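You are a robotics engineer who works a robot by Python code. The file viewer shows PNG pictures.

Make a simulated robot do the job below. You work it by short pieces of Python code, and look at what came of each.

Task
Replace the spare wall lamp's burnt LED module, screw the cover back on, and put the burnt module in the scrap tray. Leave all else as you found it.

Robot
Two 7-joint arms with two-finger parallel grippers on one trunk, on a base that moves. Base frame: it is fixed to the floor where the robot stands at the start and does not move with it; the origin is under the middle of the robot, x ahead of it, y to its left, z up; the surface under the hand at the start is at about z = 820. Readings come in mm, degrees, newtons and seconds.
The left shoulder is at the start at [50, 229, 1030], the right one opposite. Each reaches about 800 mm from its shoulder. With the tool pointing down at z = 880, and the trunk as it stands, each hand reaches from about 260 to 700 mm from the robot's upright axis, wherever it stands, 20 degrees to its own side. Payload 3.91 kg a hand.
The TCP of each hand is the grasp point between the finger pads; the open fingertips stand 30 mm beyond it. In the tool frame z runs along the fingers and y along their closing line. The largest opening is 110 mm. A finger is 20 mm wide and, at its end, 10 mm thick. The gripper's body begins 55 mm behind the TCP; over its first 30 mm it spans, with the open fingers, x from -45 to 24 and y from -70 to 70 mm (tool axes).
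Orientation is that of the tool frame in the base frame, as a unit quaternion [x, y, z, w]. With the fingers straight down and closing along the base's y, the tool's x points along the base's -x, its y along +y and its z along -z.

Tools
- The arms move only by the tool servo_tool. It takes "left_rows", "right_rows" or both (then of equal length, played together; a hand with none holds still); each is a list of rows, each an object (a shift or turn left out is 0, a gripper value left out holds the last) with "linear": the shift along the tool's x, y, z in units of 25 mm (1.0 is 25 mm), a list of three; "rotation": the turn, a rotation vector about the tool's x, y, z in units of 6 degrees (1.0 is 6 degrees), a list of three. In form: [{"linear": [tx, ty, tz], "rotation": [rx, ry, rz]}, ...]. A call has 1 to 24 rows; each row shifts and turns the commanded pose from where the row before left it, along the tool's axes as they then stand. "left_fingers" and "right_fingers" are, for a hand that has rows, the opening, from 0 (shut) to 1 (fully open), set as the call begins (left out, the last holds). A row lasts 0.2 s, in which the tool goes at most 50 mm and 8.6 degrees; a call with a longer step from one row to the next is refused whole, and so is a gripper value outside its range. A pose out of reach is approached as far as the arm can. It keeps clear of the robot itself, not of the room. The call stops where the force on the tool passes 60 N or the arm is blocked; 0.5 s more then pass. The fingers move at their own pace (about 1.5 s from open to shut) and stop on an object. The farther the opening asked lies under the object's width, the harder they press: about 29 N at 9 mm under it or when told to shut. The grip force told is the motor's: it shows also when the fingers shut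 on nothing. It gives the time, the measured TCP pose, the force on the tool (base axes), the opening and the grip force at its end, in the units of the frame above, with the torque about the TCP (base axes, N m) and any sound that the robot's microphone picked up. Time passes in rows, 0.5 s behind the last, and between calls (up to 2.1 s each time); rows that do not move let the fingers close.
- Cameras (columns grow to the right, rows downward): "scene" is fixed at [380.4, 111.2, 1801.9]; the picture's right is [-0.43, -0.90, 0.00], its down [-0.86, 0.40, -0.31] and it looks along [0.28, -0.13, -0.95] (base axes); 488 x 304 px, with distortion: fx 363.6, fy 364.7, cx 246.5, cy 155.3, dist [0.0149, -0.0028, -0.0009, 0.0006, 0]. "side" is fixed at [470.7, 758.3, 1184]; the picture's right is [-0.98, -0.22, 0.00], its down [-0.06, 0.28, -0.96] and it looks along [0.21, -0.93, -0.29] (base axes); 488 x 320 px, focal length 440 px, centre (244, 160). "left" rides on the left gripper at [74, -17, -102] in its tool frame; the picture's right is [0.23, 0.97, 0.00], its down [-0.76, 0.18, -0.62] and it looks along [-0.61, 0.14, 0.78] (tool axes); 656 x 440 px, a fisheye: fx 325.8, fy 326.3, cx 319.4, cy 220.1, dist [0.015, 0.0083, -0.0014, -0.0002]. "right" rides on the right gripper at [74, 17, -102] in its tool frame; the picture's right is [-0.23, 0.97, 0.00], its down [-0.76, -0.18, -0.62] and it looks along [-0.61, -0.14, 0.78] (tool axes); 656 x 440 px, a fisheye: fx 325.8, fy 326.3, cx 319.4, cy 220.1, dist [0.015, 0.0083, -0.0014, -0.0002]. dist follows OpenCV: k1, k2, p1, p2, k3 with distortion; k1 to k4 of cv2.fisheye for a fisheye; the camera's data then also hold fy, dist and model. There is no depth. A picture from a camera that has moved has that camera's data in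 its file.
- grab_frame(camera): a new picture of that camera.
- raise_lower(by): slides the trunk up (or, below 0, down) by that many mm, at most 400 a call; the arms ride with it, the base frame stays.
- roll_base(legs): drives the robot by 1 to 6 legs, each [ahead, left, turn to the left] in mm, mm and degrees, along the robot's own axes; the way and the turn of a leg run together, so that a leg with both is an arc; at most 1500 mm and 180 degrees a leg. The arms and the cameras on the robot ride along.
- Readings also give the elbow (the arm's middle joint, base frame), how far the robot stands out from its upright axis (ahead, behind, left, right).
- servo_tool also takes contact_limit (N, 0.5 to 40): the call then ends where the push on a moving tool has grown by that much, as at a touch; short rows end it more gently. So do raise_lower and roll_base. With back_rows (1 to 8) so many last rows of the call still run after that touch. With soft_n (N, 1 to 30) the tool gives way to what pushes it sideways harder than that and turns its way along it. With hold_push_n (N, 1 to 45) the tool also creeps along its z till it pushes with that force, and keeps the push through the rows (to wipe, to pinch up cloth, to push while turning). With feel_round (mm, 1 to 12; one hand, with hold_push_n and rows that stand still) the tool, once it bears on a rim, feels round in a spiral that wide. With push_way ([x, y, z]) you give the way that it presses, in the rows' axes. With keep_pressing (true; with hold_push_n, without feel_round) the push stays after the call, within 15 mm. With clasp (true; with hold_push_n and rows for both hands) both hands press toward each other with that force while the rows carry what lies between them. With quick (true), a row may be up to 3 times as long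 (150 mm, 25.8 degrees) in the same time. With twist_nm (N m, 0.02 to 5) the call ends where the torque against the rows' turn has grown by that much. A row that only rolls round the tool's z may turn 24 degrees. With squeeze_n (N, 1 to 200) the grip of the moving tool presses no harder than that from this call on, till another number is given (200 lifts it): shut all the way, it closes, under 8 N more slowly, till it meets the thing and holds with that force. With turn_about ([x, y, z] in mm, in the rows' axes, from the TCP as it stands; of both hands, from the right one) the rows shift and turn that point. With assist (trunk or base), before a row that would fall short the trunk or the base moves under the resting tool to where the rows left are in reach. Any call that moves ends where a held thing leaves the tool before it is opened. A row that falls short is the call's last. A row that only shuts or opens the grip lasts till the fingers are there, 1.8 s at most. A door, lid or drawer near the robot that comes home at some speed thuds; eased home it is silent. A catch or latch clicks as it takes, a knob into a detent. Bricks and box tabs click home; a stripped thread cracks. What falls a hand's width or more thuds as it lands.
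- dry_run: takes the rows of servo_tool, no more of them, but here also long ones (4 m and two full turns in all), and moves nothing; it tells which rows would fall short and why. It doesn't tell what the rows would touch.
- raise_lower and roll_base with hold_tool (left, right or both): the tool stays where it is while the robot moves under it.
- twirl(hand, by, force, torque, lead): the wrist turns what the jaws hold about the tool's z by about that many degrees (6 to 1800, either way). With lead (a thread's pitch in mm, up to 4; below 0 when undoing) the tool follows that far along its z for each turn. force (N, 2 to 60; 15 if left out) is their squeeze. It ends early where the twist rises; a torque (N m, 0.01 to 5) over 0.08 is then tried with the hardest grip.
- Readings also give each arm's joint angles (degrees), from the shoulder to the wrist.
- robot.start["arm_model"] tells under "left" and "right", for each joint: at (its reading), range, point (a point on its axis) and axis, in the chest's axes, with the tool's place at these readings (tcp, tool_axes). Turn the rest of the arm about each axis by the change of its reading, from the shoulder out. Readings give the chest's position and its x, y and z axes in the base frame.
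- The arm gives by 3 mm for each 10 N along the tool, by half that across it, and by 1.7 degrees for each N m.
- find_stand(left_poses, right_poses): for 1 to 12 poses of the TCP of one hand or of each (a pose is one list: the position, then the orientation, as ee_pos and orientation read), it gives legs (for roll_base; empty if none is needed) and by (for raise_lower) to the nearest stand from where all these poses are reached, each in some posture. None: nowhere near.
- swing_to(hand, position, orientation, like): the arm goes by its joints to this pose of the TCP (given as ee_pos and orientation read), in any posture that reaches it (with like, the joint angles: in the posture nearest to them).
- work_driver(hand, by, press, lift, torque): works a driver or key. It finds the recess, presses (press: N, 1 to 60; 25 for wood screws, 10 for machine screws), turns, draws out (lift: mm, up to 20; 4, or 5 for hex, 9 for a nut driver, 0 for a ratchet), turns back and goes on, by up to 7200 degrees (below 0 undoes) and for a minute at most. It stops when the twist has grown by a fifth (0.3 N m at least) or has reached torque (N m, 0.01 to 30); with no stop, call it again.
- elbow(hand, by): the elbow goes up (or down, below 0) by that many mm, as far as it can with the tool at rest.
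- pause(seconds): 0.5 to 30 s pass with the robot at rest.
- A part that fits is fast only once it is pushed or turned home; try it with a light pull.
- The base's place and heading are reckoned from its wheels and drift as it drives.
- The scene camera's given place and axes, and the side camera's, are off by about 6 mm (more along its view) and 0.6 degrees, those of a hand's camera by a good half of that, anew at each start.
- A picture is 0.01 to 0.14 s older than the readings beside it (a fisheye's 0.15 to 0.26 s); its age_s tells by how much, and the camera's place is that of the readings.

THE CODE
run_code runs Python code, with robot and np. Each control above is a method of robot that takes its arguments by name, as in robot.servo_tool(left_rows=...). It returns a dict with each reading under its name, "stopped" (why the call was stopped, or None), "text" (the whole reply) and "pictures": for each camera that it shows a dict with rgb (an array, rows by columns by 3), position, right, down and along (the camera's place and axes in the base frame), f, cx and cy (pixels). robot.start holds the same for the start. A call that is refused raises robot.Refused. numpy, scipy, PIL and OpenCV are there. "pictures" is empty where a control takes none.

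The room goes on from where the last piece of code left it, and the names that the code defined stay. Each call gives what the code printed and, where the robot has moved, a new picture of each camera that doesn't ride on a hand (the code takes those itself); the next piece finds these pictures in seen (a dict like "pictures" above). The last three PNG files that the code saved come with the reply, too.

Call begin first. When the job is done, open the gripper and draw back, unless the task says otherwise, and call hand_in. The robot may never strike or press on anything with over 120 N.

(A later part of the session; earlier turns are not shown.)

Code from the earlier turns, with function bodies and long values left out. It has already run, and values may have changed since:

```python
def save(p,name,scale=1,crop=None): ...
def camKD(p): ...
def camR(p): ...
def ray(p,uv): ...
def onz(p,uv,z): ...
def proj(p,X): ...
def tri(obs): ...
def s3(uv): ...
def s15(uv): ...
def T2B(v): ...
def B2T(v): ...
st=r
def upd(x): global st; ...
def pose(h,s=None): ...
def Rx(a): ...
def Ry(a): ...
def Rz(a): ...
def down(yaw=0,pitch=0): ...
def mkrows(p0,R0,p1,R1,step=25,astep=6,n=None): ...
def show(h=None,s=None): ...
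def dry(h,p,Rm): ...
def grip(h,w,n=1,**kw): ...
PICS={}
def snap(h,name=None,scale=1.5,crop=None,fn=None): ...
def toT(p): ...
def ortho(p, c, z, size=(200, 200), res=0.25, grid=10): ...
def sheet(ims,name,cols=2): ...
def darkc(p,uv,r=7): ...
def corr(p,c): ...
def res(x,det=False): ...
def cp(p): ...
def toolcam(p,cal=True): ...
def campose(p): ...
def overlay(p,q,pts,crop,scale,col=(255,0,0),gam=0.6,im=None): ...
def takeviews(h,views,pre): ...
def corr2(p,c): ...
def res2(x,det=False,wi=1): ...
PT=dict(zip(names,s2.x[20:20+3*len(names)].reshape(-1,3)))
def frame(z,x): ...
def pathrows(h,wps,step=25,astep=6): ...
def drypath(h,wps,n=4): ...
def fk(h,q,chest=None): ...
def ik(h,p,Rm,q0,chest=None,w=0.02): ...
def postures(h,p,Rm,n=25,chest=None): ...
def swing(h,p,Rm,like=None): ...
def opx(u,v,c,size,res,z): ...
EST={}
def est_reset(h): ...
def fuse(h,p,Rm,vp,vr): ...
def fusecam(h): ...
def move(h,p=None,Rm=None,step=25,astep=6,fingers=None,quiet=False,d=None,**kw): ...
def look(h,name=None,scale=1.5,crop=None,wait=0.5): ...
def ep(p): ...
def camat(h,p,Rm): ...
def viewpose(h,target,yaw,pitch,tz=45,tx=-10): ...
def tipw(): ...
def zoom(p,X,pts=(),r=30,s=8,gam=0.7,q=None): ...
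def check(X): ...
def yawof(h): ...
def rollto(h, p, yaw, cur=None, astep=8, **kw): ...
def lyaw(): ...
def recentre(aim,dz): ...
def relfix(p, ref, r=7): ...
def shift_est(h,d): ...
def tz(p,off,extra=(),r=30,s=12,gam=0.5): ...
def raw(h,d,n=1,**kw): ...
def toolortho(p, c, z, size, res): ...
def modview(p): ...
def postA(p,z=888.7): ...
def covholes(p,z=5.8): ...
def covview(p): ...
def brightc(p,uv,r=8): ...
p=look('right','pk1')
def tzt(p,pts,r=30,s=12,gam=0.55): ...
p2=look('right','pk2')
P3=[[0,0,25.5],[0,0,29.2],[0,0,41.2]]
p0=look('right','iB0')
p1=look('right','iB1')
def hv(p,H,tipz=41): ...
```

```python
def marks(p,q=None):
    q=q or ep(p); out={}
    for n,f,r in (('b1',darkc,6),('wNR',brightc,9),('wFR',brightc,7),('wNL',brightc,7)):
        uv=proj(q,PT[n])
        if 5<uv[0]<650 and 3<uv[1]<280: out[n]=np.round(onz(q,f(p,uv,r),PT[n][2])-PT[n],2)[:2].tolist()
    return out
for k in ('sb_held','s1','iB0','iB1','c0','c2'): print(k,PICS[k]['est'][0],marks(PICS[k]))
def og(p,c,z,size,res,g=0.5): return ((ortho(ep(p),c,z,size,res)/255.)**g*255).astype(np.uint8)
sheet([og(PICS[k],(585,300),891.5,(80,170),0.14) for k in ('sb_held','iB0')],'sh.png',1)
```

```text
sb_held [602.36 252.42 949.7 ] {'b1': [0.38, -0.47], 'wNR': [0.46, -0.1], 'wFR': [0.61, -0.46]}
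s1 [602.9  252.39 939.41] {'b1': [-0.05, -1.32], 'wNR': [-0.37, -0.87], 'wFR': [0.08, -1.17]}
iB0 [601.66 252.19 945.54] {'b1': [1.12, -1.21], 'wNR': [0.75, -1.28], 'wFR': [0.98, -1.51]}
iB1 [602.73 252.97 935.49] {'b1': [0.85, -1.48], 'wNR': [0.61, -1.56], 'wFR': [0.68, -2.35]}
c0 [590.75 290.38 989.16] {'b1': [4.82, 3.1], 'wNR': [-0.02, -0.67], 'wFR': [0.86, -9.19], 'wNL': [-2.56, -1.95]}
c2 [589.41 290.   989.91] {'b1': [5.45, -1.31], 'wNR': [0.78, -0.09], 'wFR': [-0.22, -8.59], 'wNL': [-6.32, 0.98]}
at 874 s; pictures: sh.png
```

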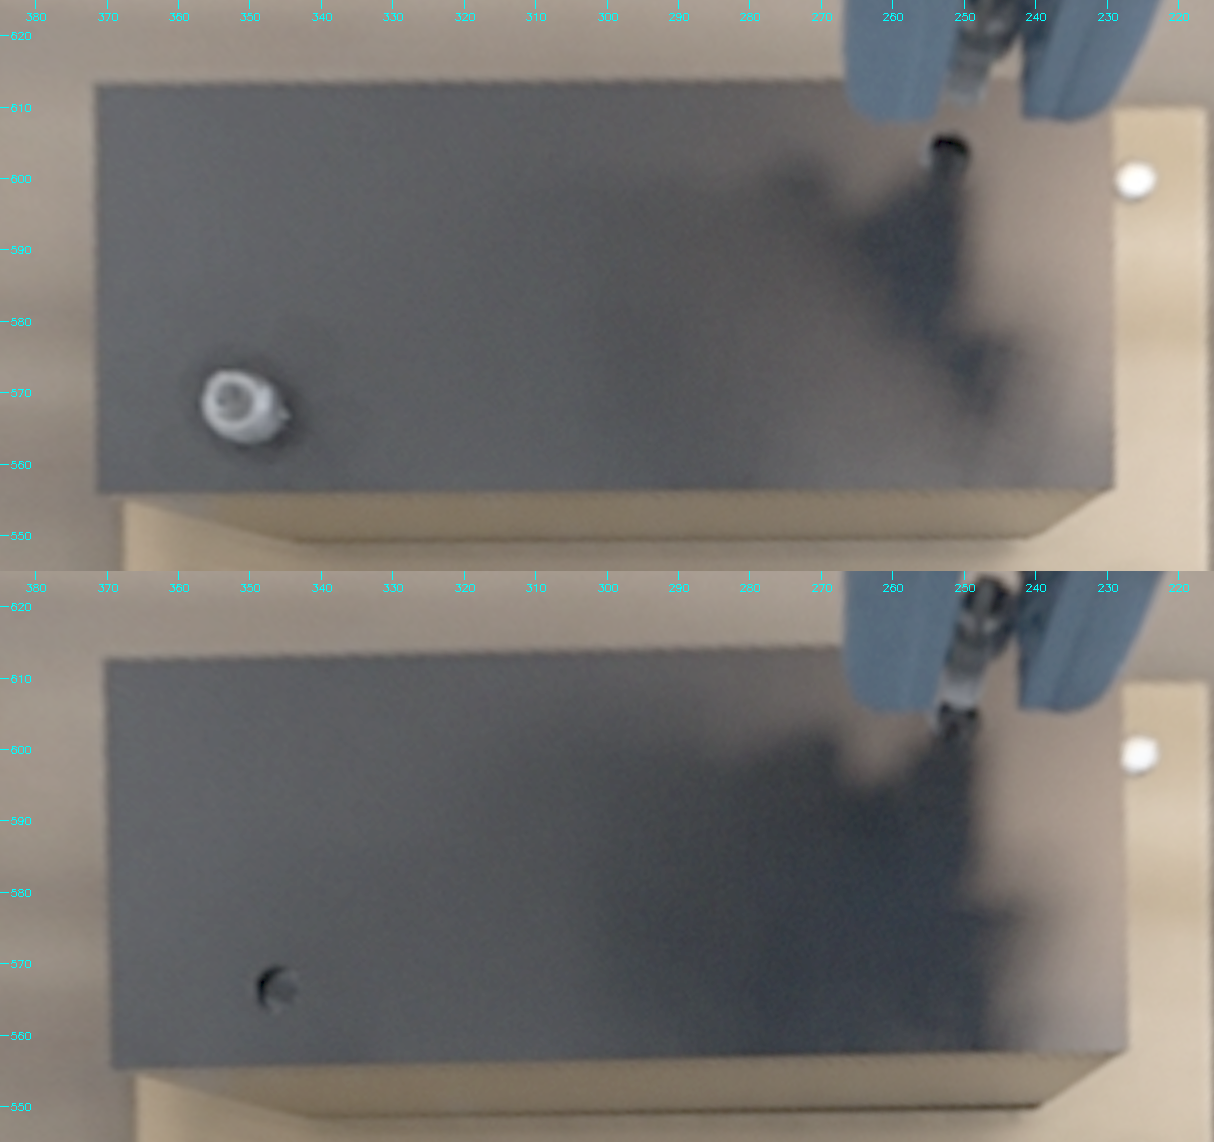

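```python
def markoff(p):
    m=marks(p); return np.mean([m[k] for k in ('b1','wNR','wFR') if k in m],0)
move('right',d=[1.1,-1.7,-0.5],quiet=True); p=look('right','iB2')
HB=np.array([603.3,252.1])-markoff(PICS['sb_held'])
print('est',EST['right'][0],'marks',marks(p),'true',EST['right'][0][:2]-markoff(p),'post',HB)
sheet([hv(p,None)],'sh.png')
```

```text
est [603.76 251.51 934.75] marks {'b1': [1.13, -0.77], 'wNR': [0.65, -0.76], 'wFR': [0.92, -1.21]} true [602.86 252.42] post [602.82 252.44]
at 875 s; pictures: scene, side, iB2.png, sh.png
```

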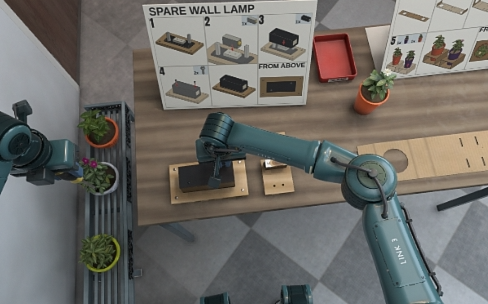

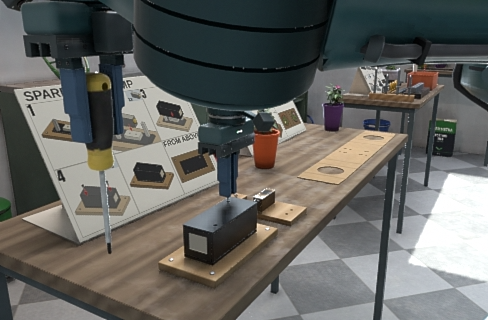

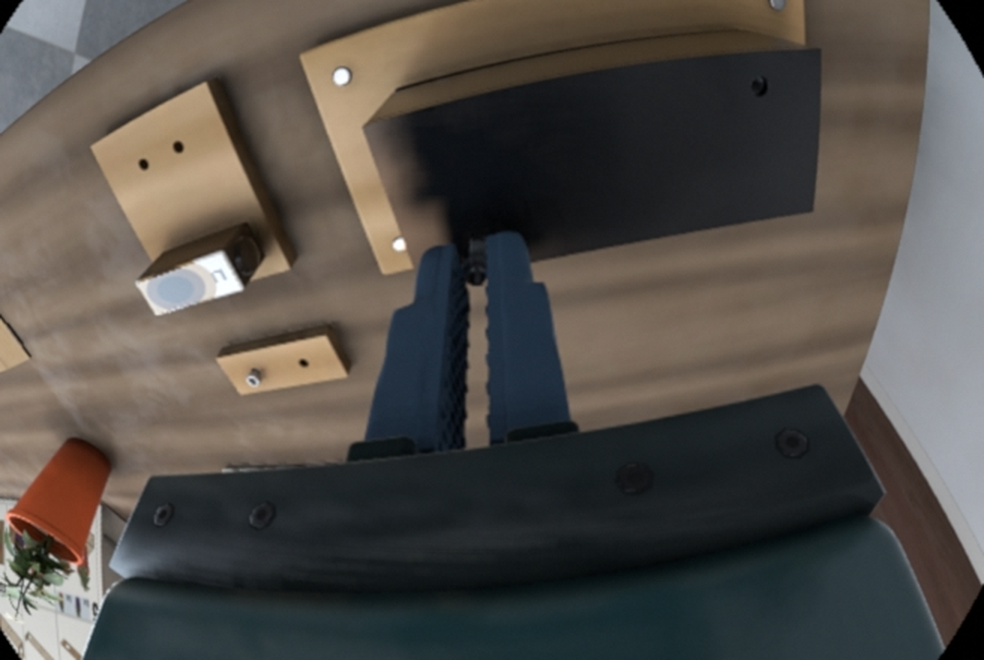

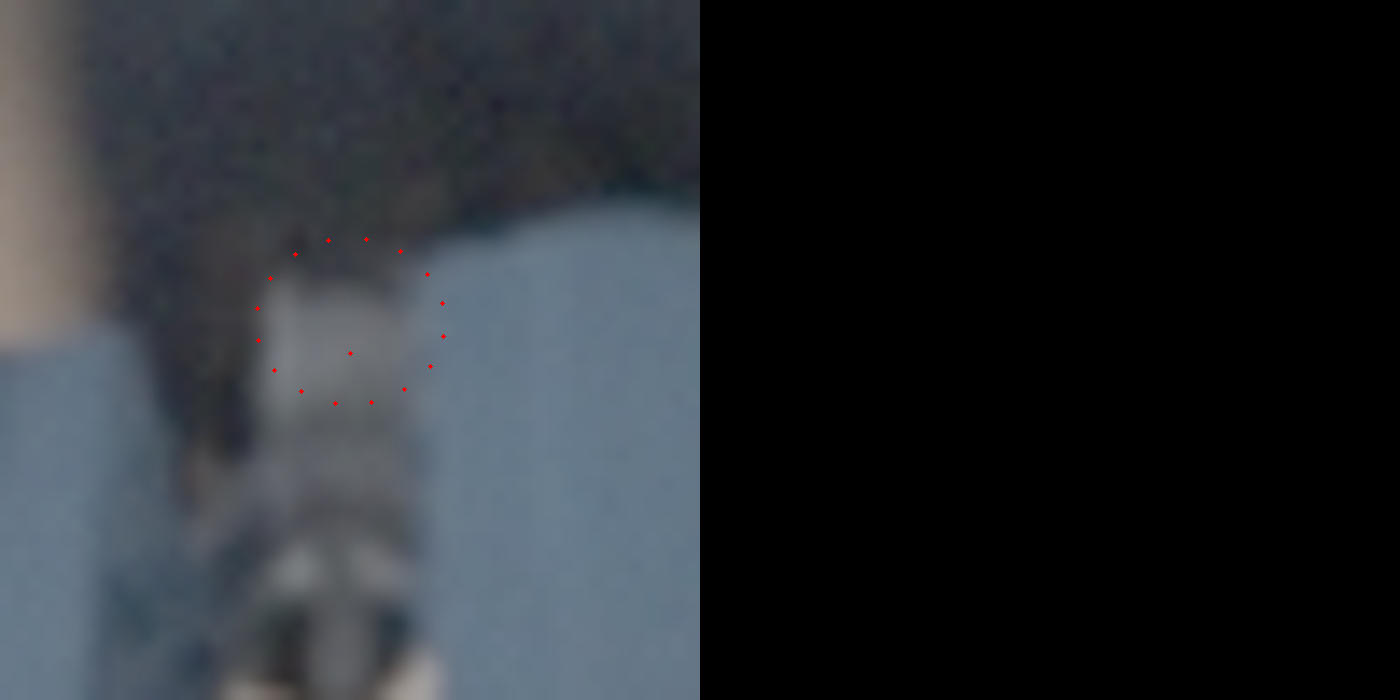

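```python
F=raw('right',[0.3,0.2,-0.5],2)
for i in range(14):
    F=raw('right',[0,0,-0.8],2)
    if F[2]>2.0 or np.hypot(F[0],F[1])>3 or st['stopped']: break
p=look('right','iB3'); print(campose(p)[0],marks(p),st['right_mean force'])
sheet([tzt(p,P3)],'sh.png')
```

```text
cmd [604.06 251.71 934.25] meas [603.8  251.76 933.7 ] F [-0.01 -0.35  0.01] T [0.   0.03 0.02] w 8.2 []
cmd [604.06 251.71 933.45] meas [605.45 251.57 931.7 ] F [-0.28  0.05  0.18] T [-0.01  0.02 -0.03] w 8.2 []
cmd [604.06 251.71 932.65] meas [605.51 251.7  931.7 ] F [-0.2   0.22  0.4 ] T [-0.    0.04  0.01] w 8.2 []
cmd [604.06 251.71 931.85] meas [604.31 251.51 932.5 ] F [-0.26  0.08 -0.09] T [-0.02 -0.01 -0.03] w 8.2 []
cmd [604.06 251.71 931.05] meas [604.62 251.51 931.  ] F [-0.02  0.21  0.06] T [-0.01 -0.03 -0.03] w 8.2 []
cmd [604.06 251.71 930.25] meas [604.65 251.41 930.6 ] F [-0.19  0.13  0.51] T [-0.02  0.03  0.02] w 8.2 []
cmd [604.06 251.71 929.45] meas [604.65 251.41 930.6 ] F [0.16 0.17 1.79] T [ 0.01 -0.04  0.  ] w 8.2 []
cmd [604.06 251.71 928.65] meas [604.24 251.7  930.7 ] F [ 0.71 -0.08  2.39] T [-0.01 -0.03  0.05] w 8.2 []
[603.14 252.99 928.43] {'b1': [-1.71, 1.57], 'wNR': [-0.08, 0.15], 'wFR': [-0.65, -0.83]} [0.71, -0.62, 2.62]
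at 883 s; pictures: scene, side, iB3.png, sh.png
```

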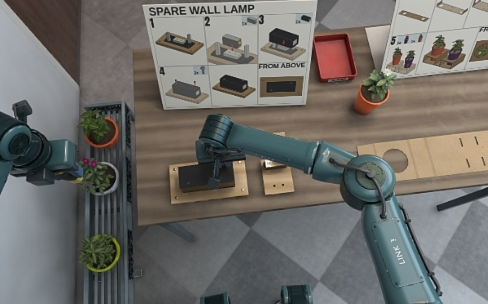

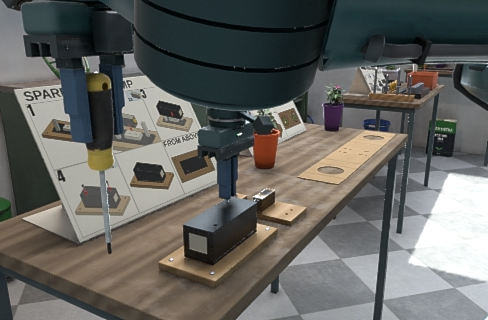

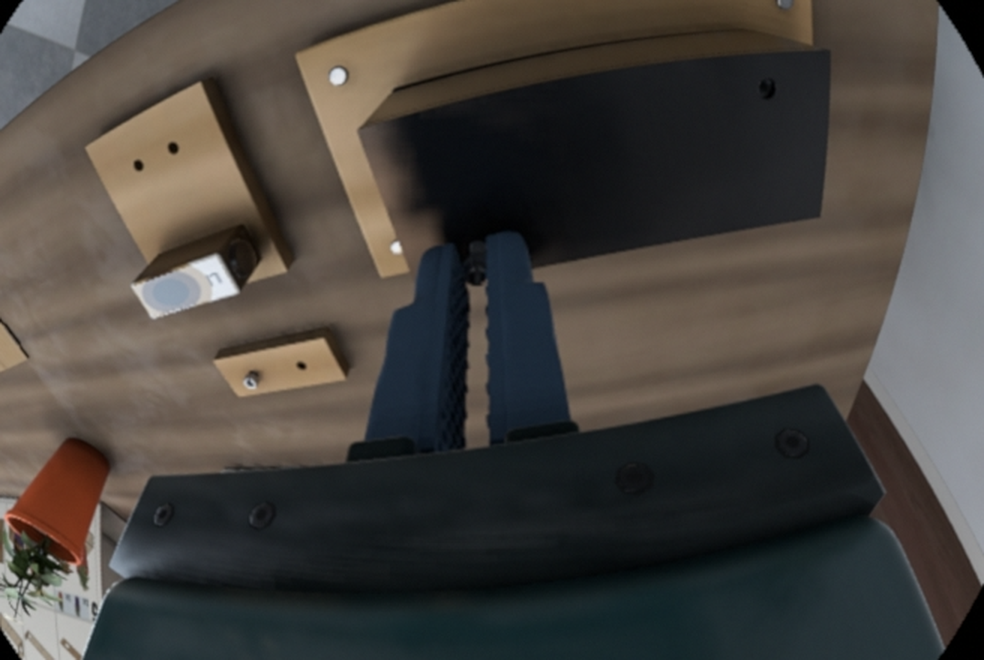

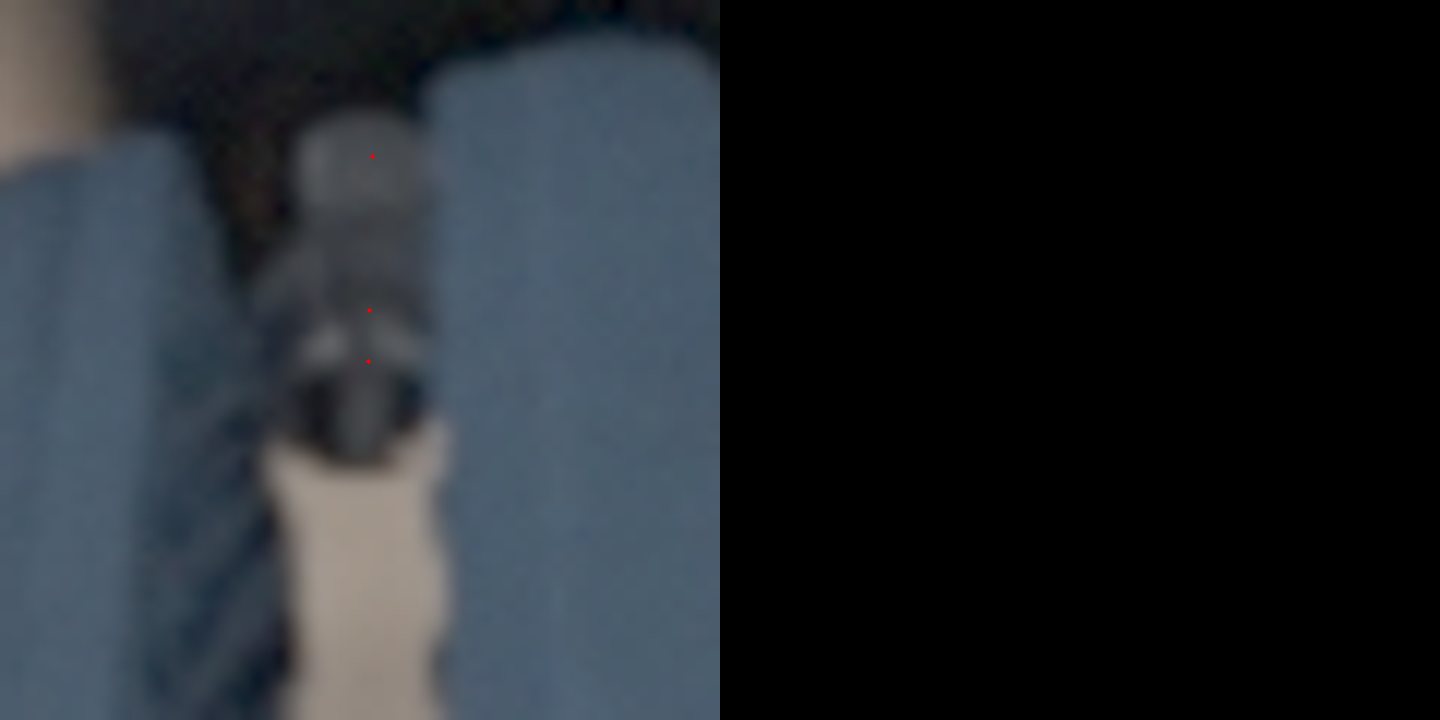

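```python
F=raw('right',[0,0,2.0],2)
F=raw('right',[-1.1,0,0],2)
for i in range(12):
    F=raw('right',[0,0,-0.8],2)
    if F[2]>2.0 or np.hypot(F[0],F[1])>3 or st['stopped']: break
p=look('right','iB4'); print(campose(p)[0],marks(p),st['right_mean force'])
sheet([tzt(p,P3)],'sh.png')
```

```text
cmd [603.91 251.92 930.61] meas [604.09 252.17 931.4 ] F [0.31 0.11 0.38] T [-0.01 -0.03  0.01] w 8.2 []
cmd [602.81 251.92 930.61] meas [604.09 252.17 931.2 ] F [ 0.04  0.12 -0.3 ] T [ 0.04 -0.02  0.01] w 8.2 []
cmd [602.81 251.92 929.81] meas [602.76 252.68 930.1 ] F [-0.18 -0.19  0.32] T [-0.04 -0.01  0.02] w 8.2 []
cmd [602.81 251.92 929.01] meas [603.33 252.87 929.7 ] F [-1.31  0.03  0.17] T [0.   0.06 0.  ] w 8.2 []
cmd [602.81 251.92 928.21] meas [603.17 251.76 927.7 ] F [-0.64  0.36 -0.1 ] T [0.02 0.01 0.  ] w 8.2 []
cmd [602.81 251.92 927.41] meas [603.42 251.95 927.  ] F [-1.12  0.23  0.41] T [-0.   -0.02 -0.03] w 8.2 []
cmd [602.81 251.92 926.61] meas [603.42 251.95 927.  ] F [-0.63 -0.32 -0.64] T [0.   0.03 0.01] w 8.2 []
cmd [602.81 251.92 925.81] meas [603.61 251.38 927.  ] F [-2.14 -0.27  1.09] T [0.02 0.13 0.02] w 8.2 []
cmd [602.81 251.92 925.01] meas [602.79 252.58 925.1 ] F [-1.38  1.12 -0.1 ] T [0.05 0.06 0.02] w 8.2 []
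cmd [602.81 251.92 924.21] meas [603.45 252.8  924.  ] F [-2.73  1.21 -0.16] T [0.03 0.09 0.03] w 8.2 []
cmd [602.81 251.92 923.41] meas [603.55 252.84 924.  ] F [-3.42  0.32  0.09] T [ 0.01  0.11 -0.01] w 8.2 []
[602.4  253.09 923.55] {'b1': [-1.48, 0.33], 'wNR': [-0.76, -0.24], 'wFR': [-0.89, -1.87], 'wNL': [-0.68, -1.1]} [-2.41, 1.1, -0.21]
at 893 s; pictures: scene, side, iB4.png, sh.png
```

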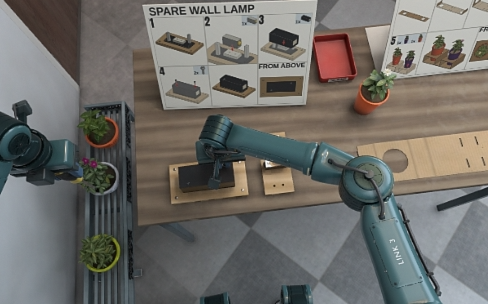

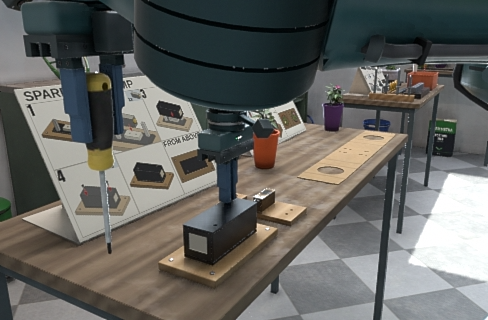

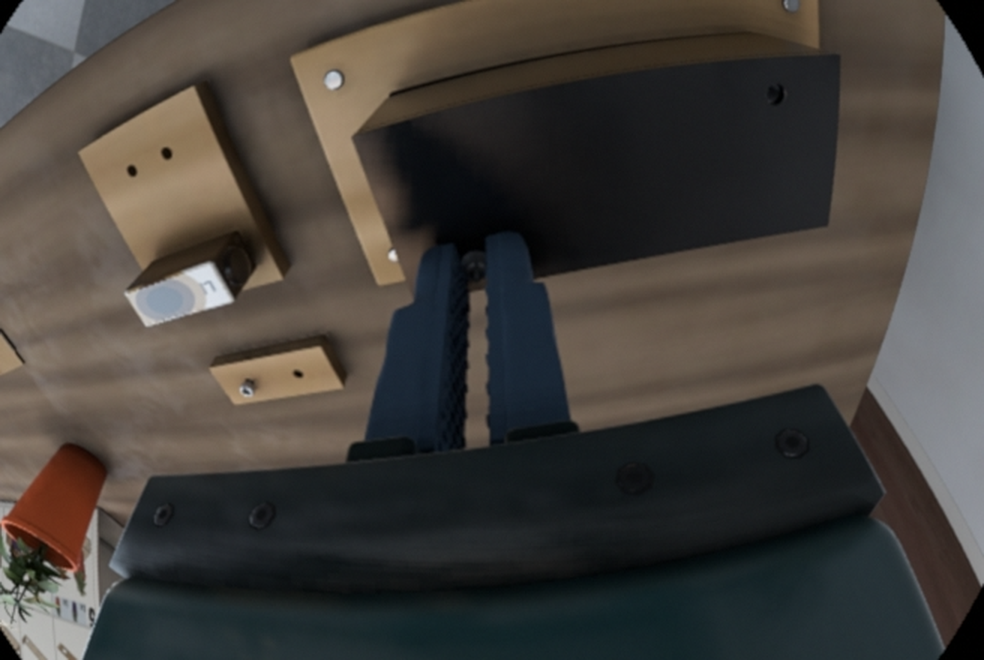

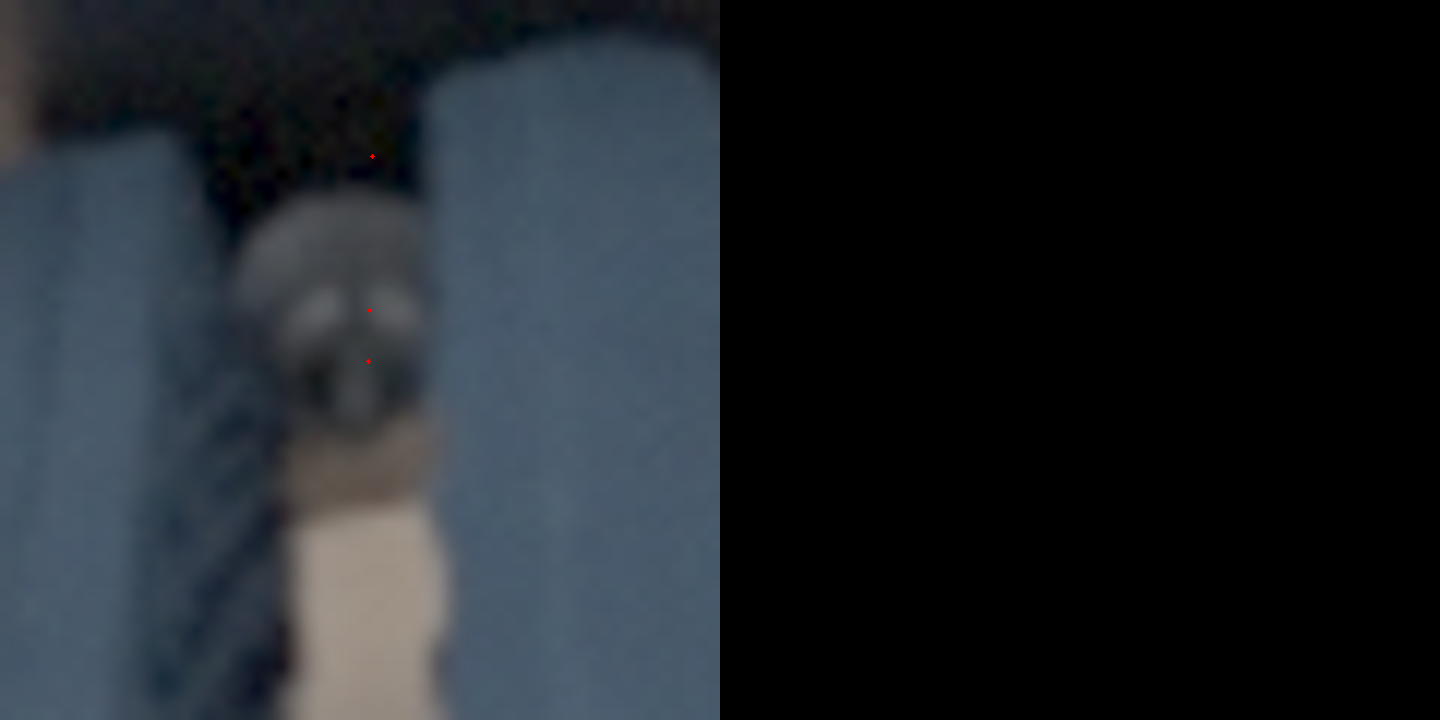

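```python
F=raw('right',[-1.0,0.3,0],2)
for i in range(3):
    F=raw('right',[0,0,-0.5],2)
    if F[2]>1.5 or st['stopped']: break
p0=look('right'); print(campose(p0)[0])
grip('right',16,n=3); p1=look('right','iB5'); print(campose(p1)[0],st['right_mean force'])
sheet([tzt(p0,P3),tzt(p1,P3)],'sh.png')
```

```text
cmd [601.75 252.39 923.43] meas [603.49 252.71 924.  ] F [0.67 2.22 0.  ] T [ 0.09 -0.01 -0.02] w 8.2 []
cmd [601.75 252.39 922.93] meas [603.36 252.77 924.  ] F [1.71 0.66 2.23] T [ 0.03 -0.05  0.  ] w 8.2 []
[603.04 253.05 923.32]
right t 896.7 p [602.35 252.01 922.4 ] z [0.007, -0.003, -1.0] y [0.0, 1.0, -0.003] F [ 0.51  0.06 -0.1 ] T [ 0.02 -0.    0.02] w 16.1 g 0.1 q [83, -1, -98, 63, -93, 80, -115]
  > left_mean force: [-0.29, 0.24, -0.73]
  > right_mean force: [0.47, -0.21, 0.52]
  > right joints allow a turn about the tool's z of: [290.0, -50.0]
[602.86 252.6  921.37] [-0.02, 0.1, 0.01]
at 897 s; pictures: scene, side, iB5.png, sh.png
```

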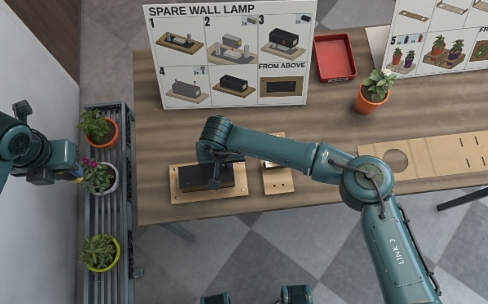

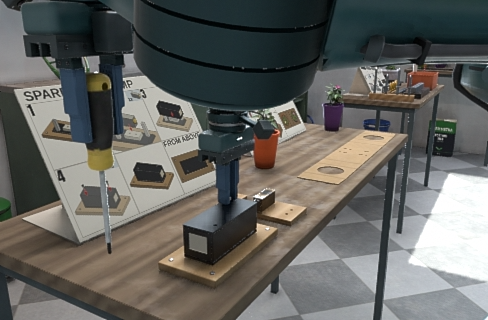

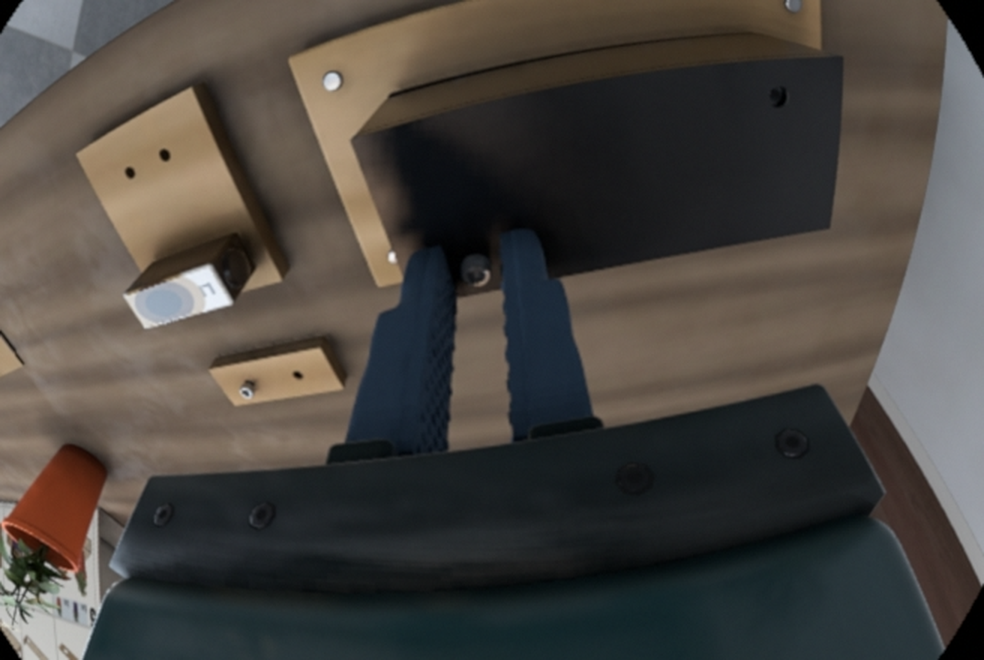

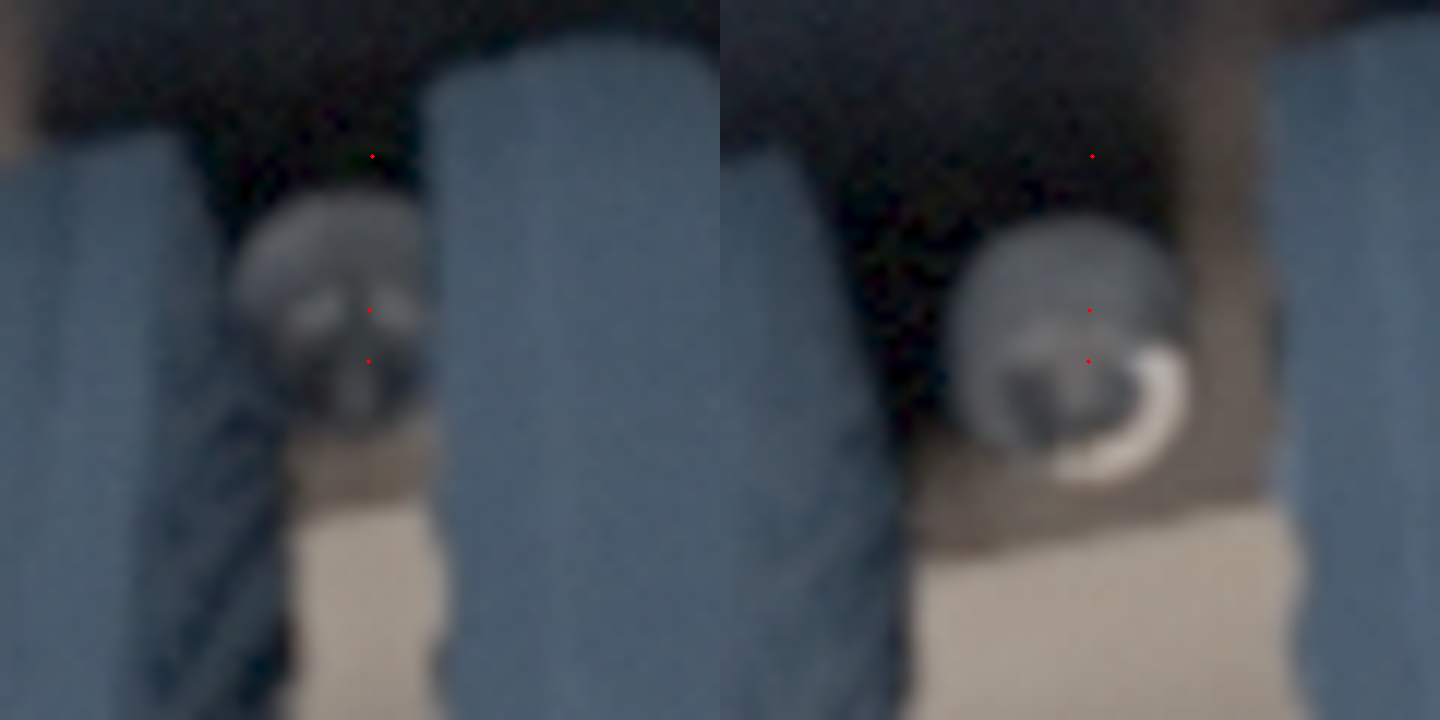

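```python
est_reset('right'); look('right',wait=0)
move('right',d=[-0.5,-0.3,3.0],step=1); p0=look('right','tB0'); print(EST['right'][0])
upd(robot.twirl(hand='right',by=720,force=15,lead=0.8,torque=0.06)); show('right'); est_reset('right')
p1=look('right','tB1'); print(EST['right'][0])
sheet([tzt(p0,P3),tzt(p1,P3)],'sh.png')
```

```text
right t 898.1 p [601.27 252.39 926.2 ] z [0.007, -0.005, -1.0] y [0.0, 1.0, -0.005] F [0.16 0.16 0.8 ] T [ 0.02 -0.03  0.  ] w 16.1 g 0.1 q [84, -1, -98, 64, -93, 80, -115]
  > right joints allow a turn about the tool's z of: [290.0, -50.0]
   est [601.54 252.1  925.85]
[601.52 252.46 925.51]
right t 933.6 p [602.06 252.55 923.2 ] z [0.008, -0.009, -1.0] y [-0.0, -1.0, 0.009] F [ 0.57  0.19 -0.1 ] T [-0.01  0.02  0.  ] w 14.7 g 0.0 q [82, -1, -95, 63, -96, 82, 65]
  > left_mean force: [-0.03, 0.08, -0.66]
  > right_mean force: [-0.18, -0.12, 0.35]
  > fingers rolled: 720.0
  > strokes: 5
[602.3  251.77 923.86]
at 934 s; pictures: scene, side, tB0.png, tB1.png, sh.png
```

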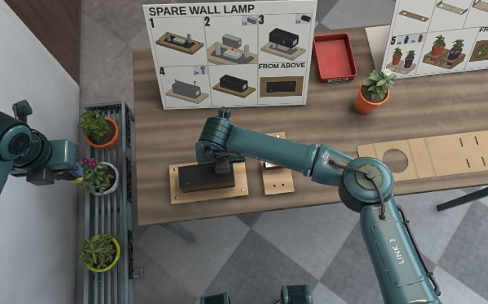

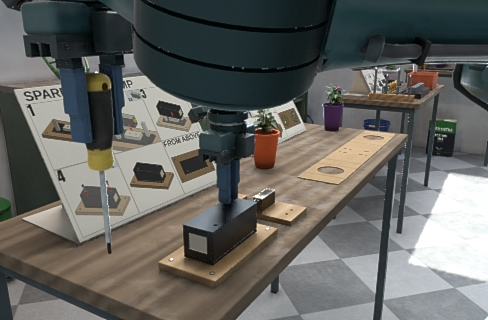

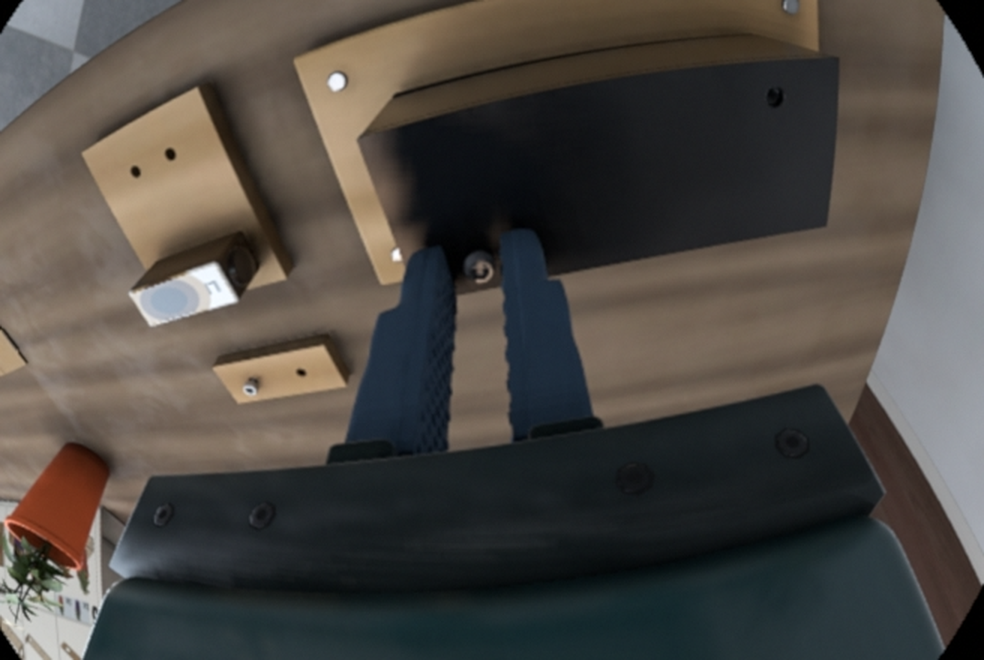

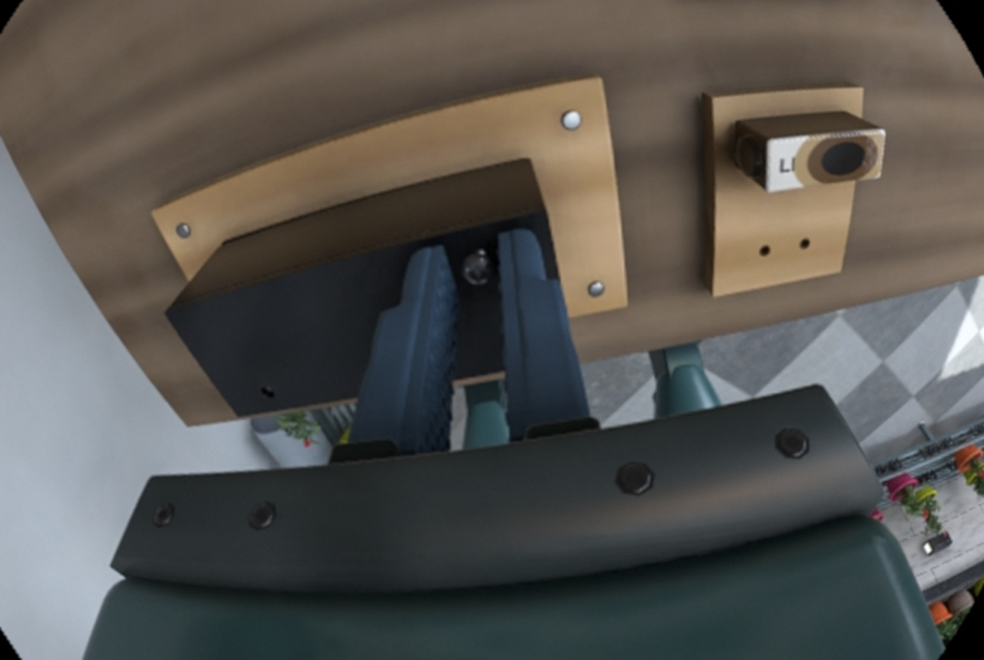

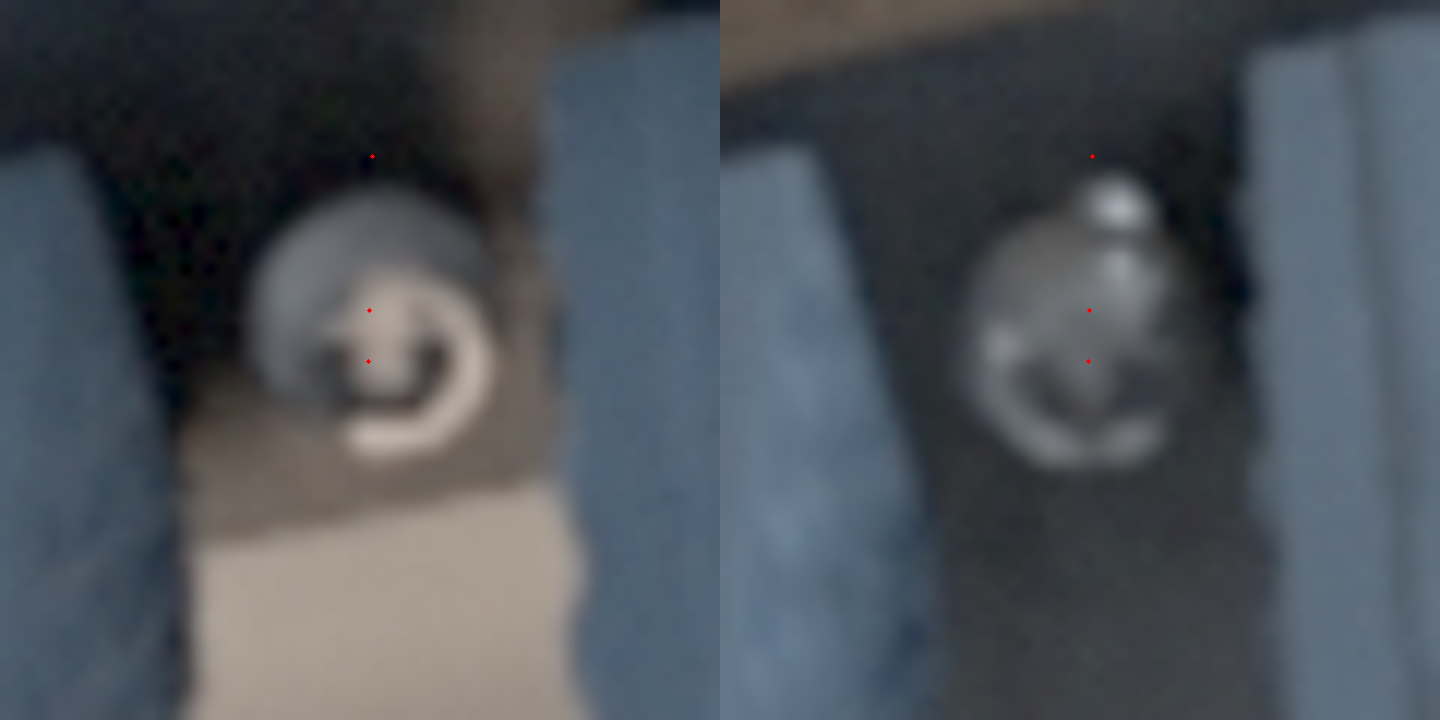

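```python
def ryaw():
    y=yawof('right'); guess=-(st['right_joint angles'][6]+116); return y+360*np.round((guess-y)/360)
move('right',d=[0,0,15],step=3,quiet=True)
rollto('right',[602.5,252.2,940],0,ryaw()); 
p=look('right','tB2'); print(marks(p))
def headz(p,H):
    return zoom(p,np.r_[H,895],[np.r_[H+markoff(p),z] for z in (891.5,895.2,899.2)],r=25,s=14,gam=0.55)
sheet([headz(PICS[k],HB) for k in ('s1','tB2')],'sh.png')
```

```text
right t 941.0 p [600.61 252.81 941.4 ] z [0.006, -0.001, -1.0] y [-0.002, 1.0, -0.001] F [0.54 0.28 0.6 ] T [0.01 0.03 0.01] w 14.7 g 0.0 q [85, 0, -97, 64, -92, 82, -115]
  > right joints allow a turn about the tool's z of: [290.0, -50.0]
   est [602.15 252.31 940.26]
{'b1': [-0.79, -0.39], 'wNR': [-0.38, -0.9], 'wFR': [-0.27, -1.37]}
at 942 s; pictures: scene, side, tB2.png, sh.png
```

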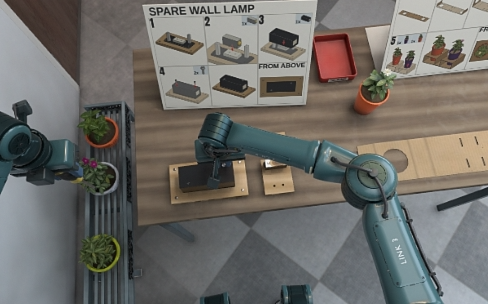

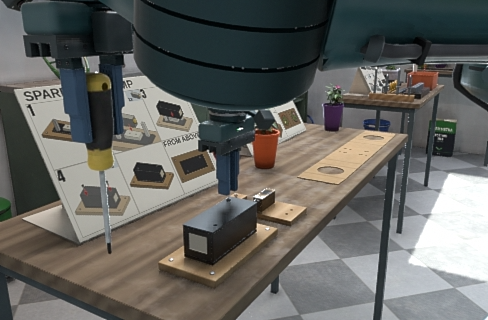

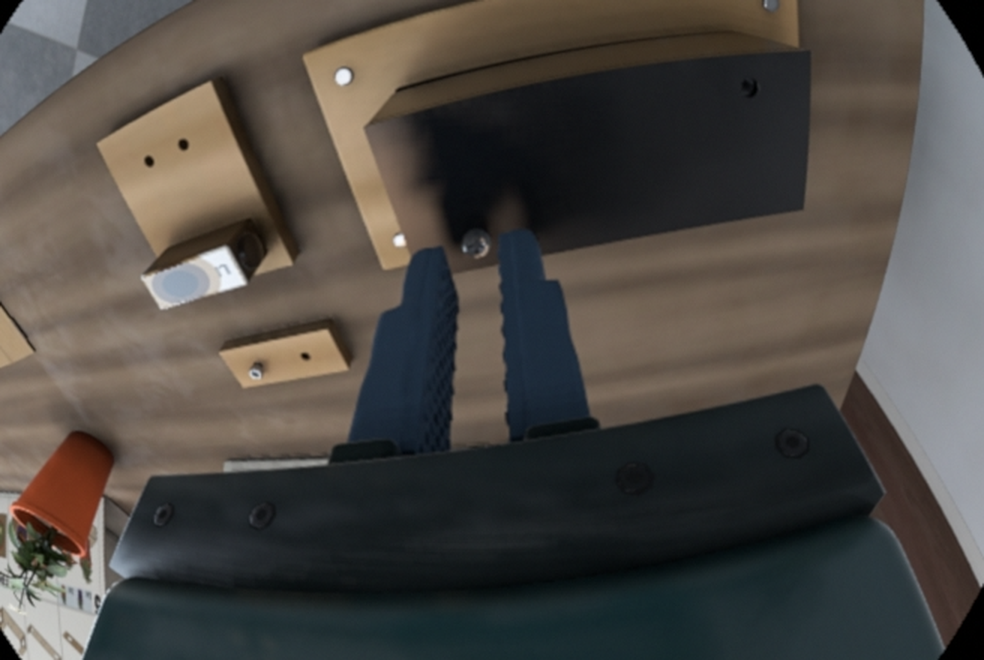

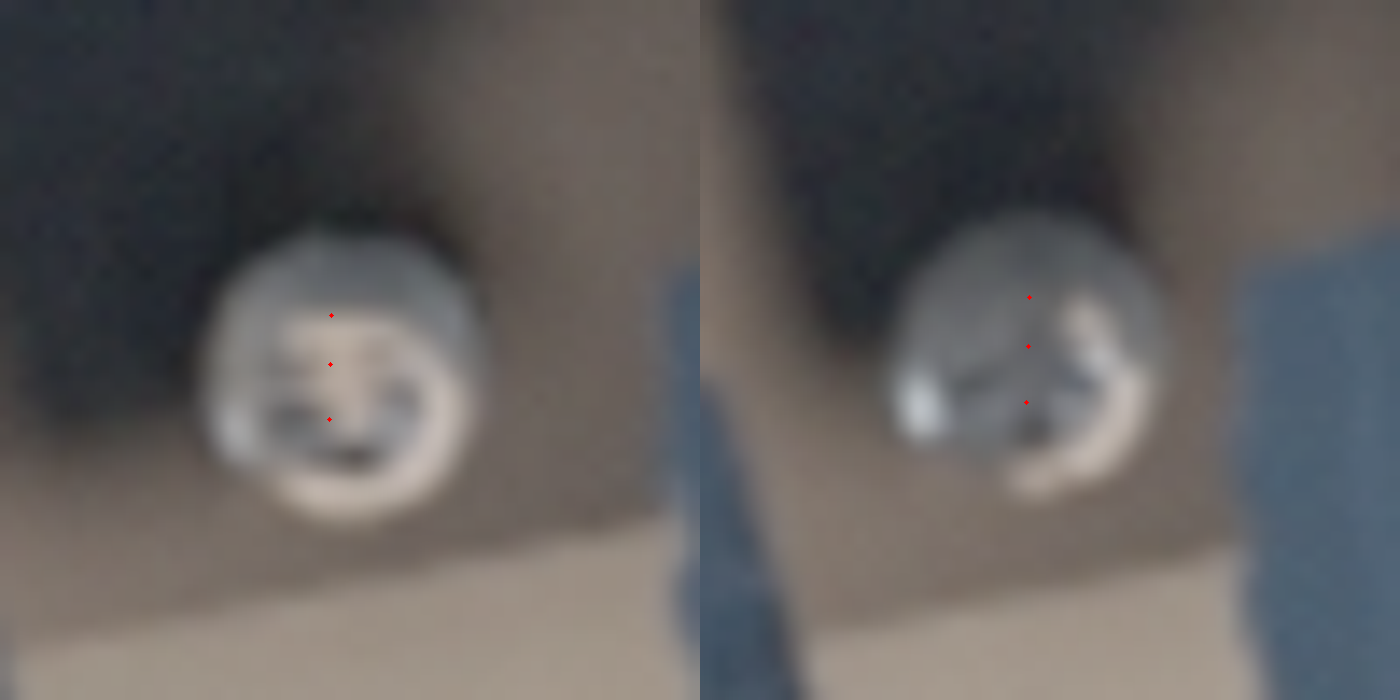

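```python
move('right',[680,100,950],down(0),quiet=True,fingers=20/110)
move('right',[685.8,93.5,890],down(0),step=10,quiet=True); look('right')
move('right',[685.8,93.5,872],down(0),step=5,quiet=True); look('right')
move('right',[685.8,93.5,861.6],down(0),step=1.5,quiet=True,contact_limit=3); p=look('right','pk3'); print(EST['right'][0])
sheet([tzt(p,P3),tzt(PICS['pk1'],P3)],'sh.png')
```

```text
[685.45  93.21 861.66]
at 950 s; pictures: scene, side, pk3.png, sh.png
```

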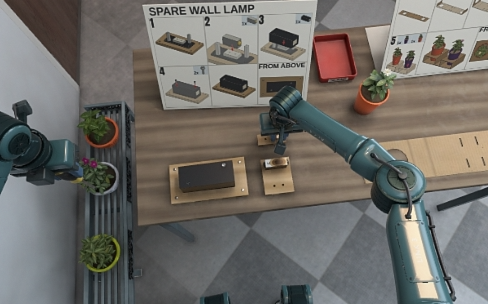

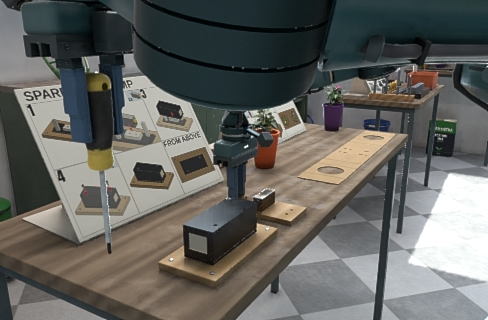

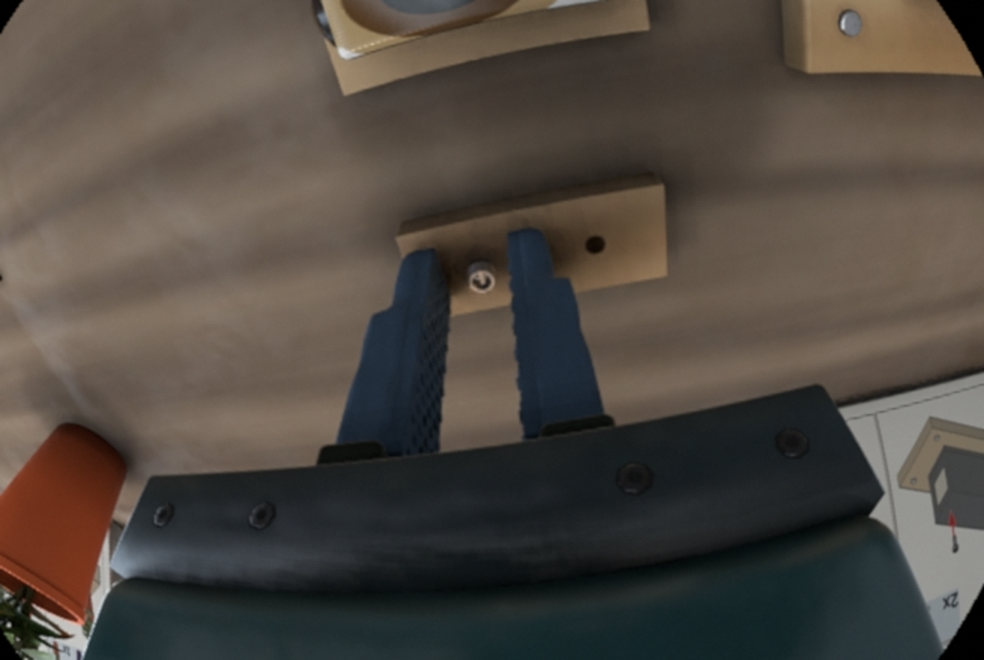

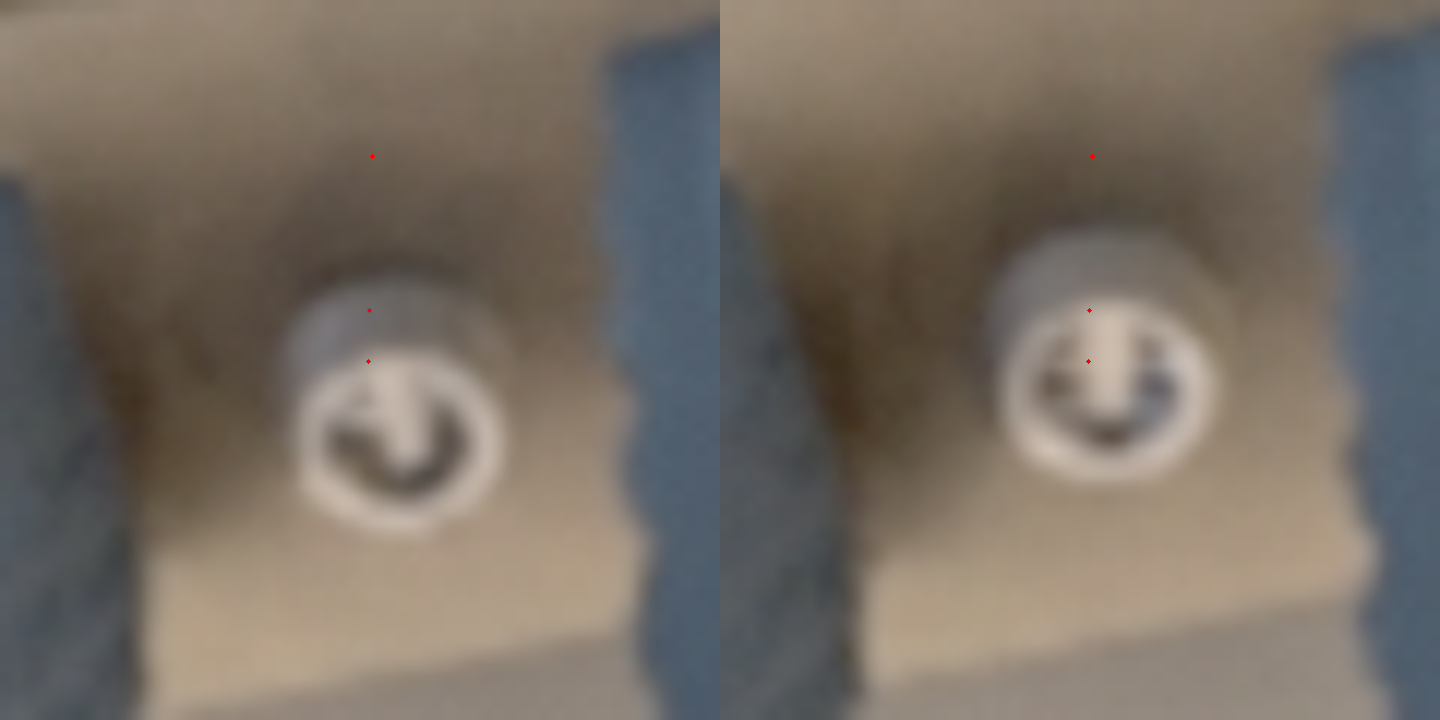

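```python
move('right',d=[2.2,0.6,0.2],step=1,quiet=True); p0=look('right'); print(EST['right'][0],campose(p0)[0],pose('right')[0],st['right_mean force'])
sheet([tzt(p0,P3)],'sh.png')
```

```text
[687.54  93.86 862.05] [687.07  93.7  862.58] [687.51  94.86 862.4 ] [-0.01, 0.22, 0.13]
at 951 s; pictures: scene, side, sh.png
```

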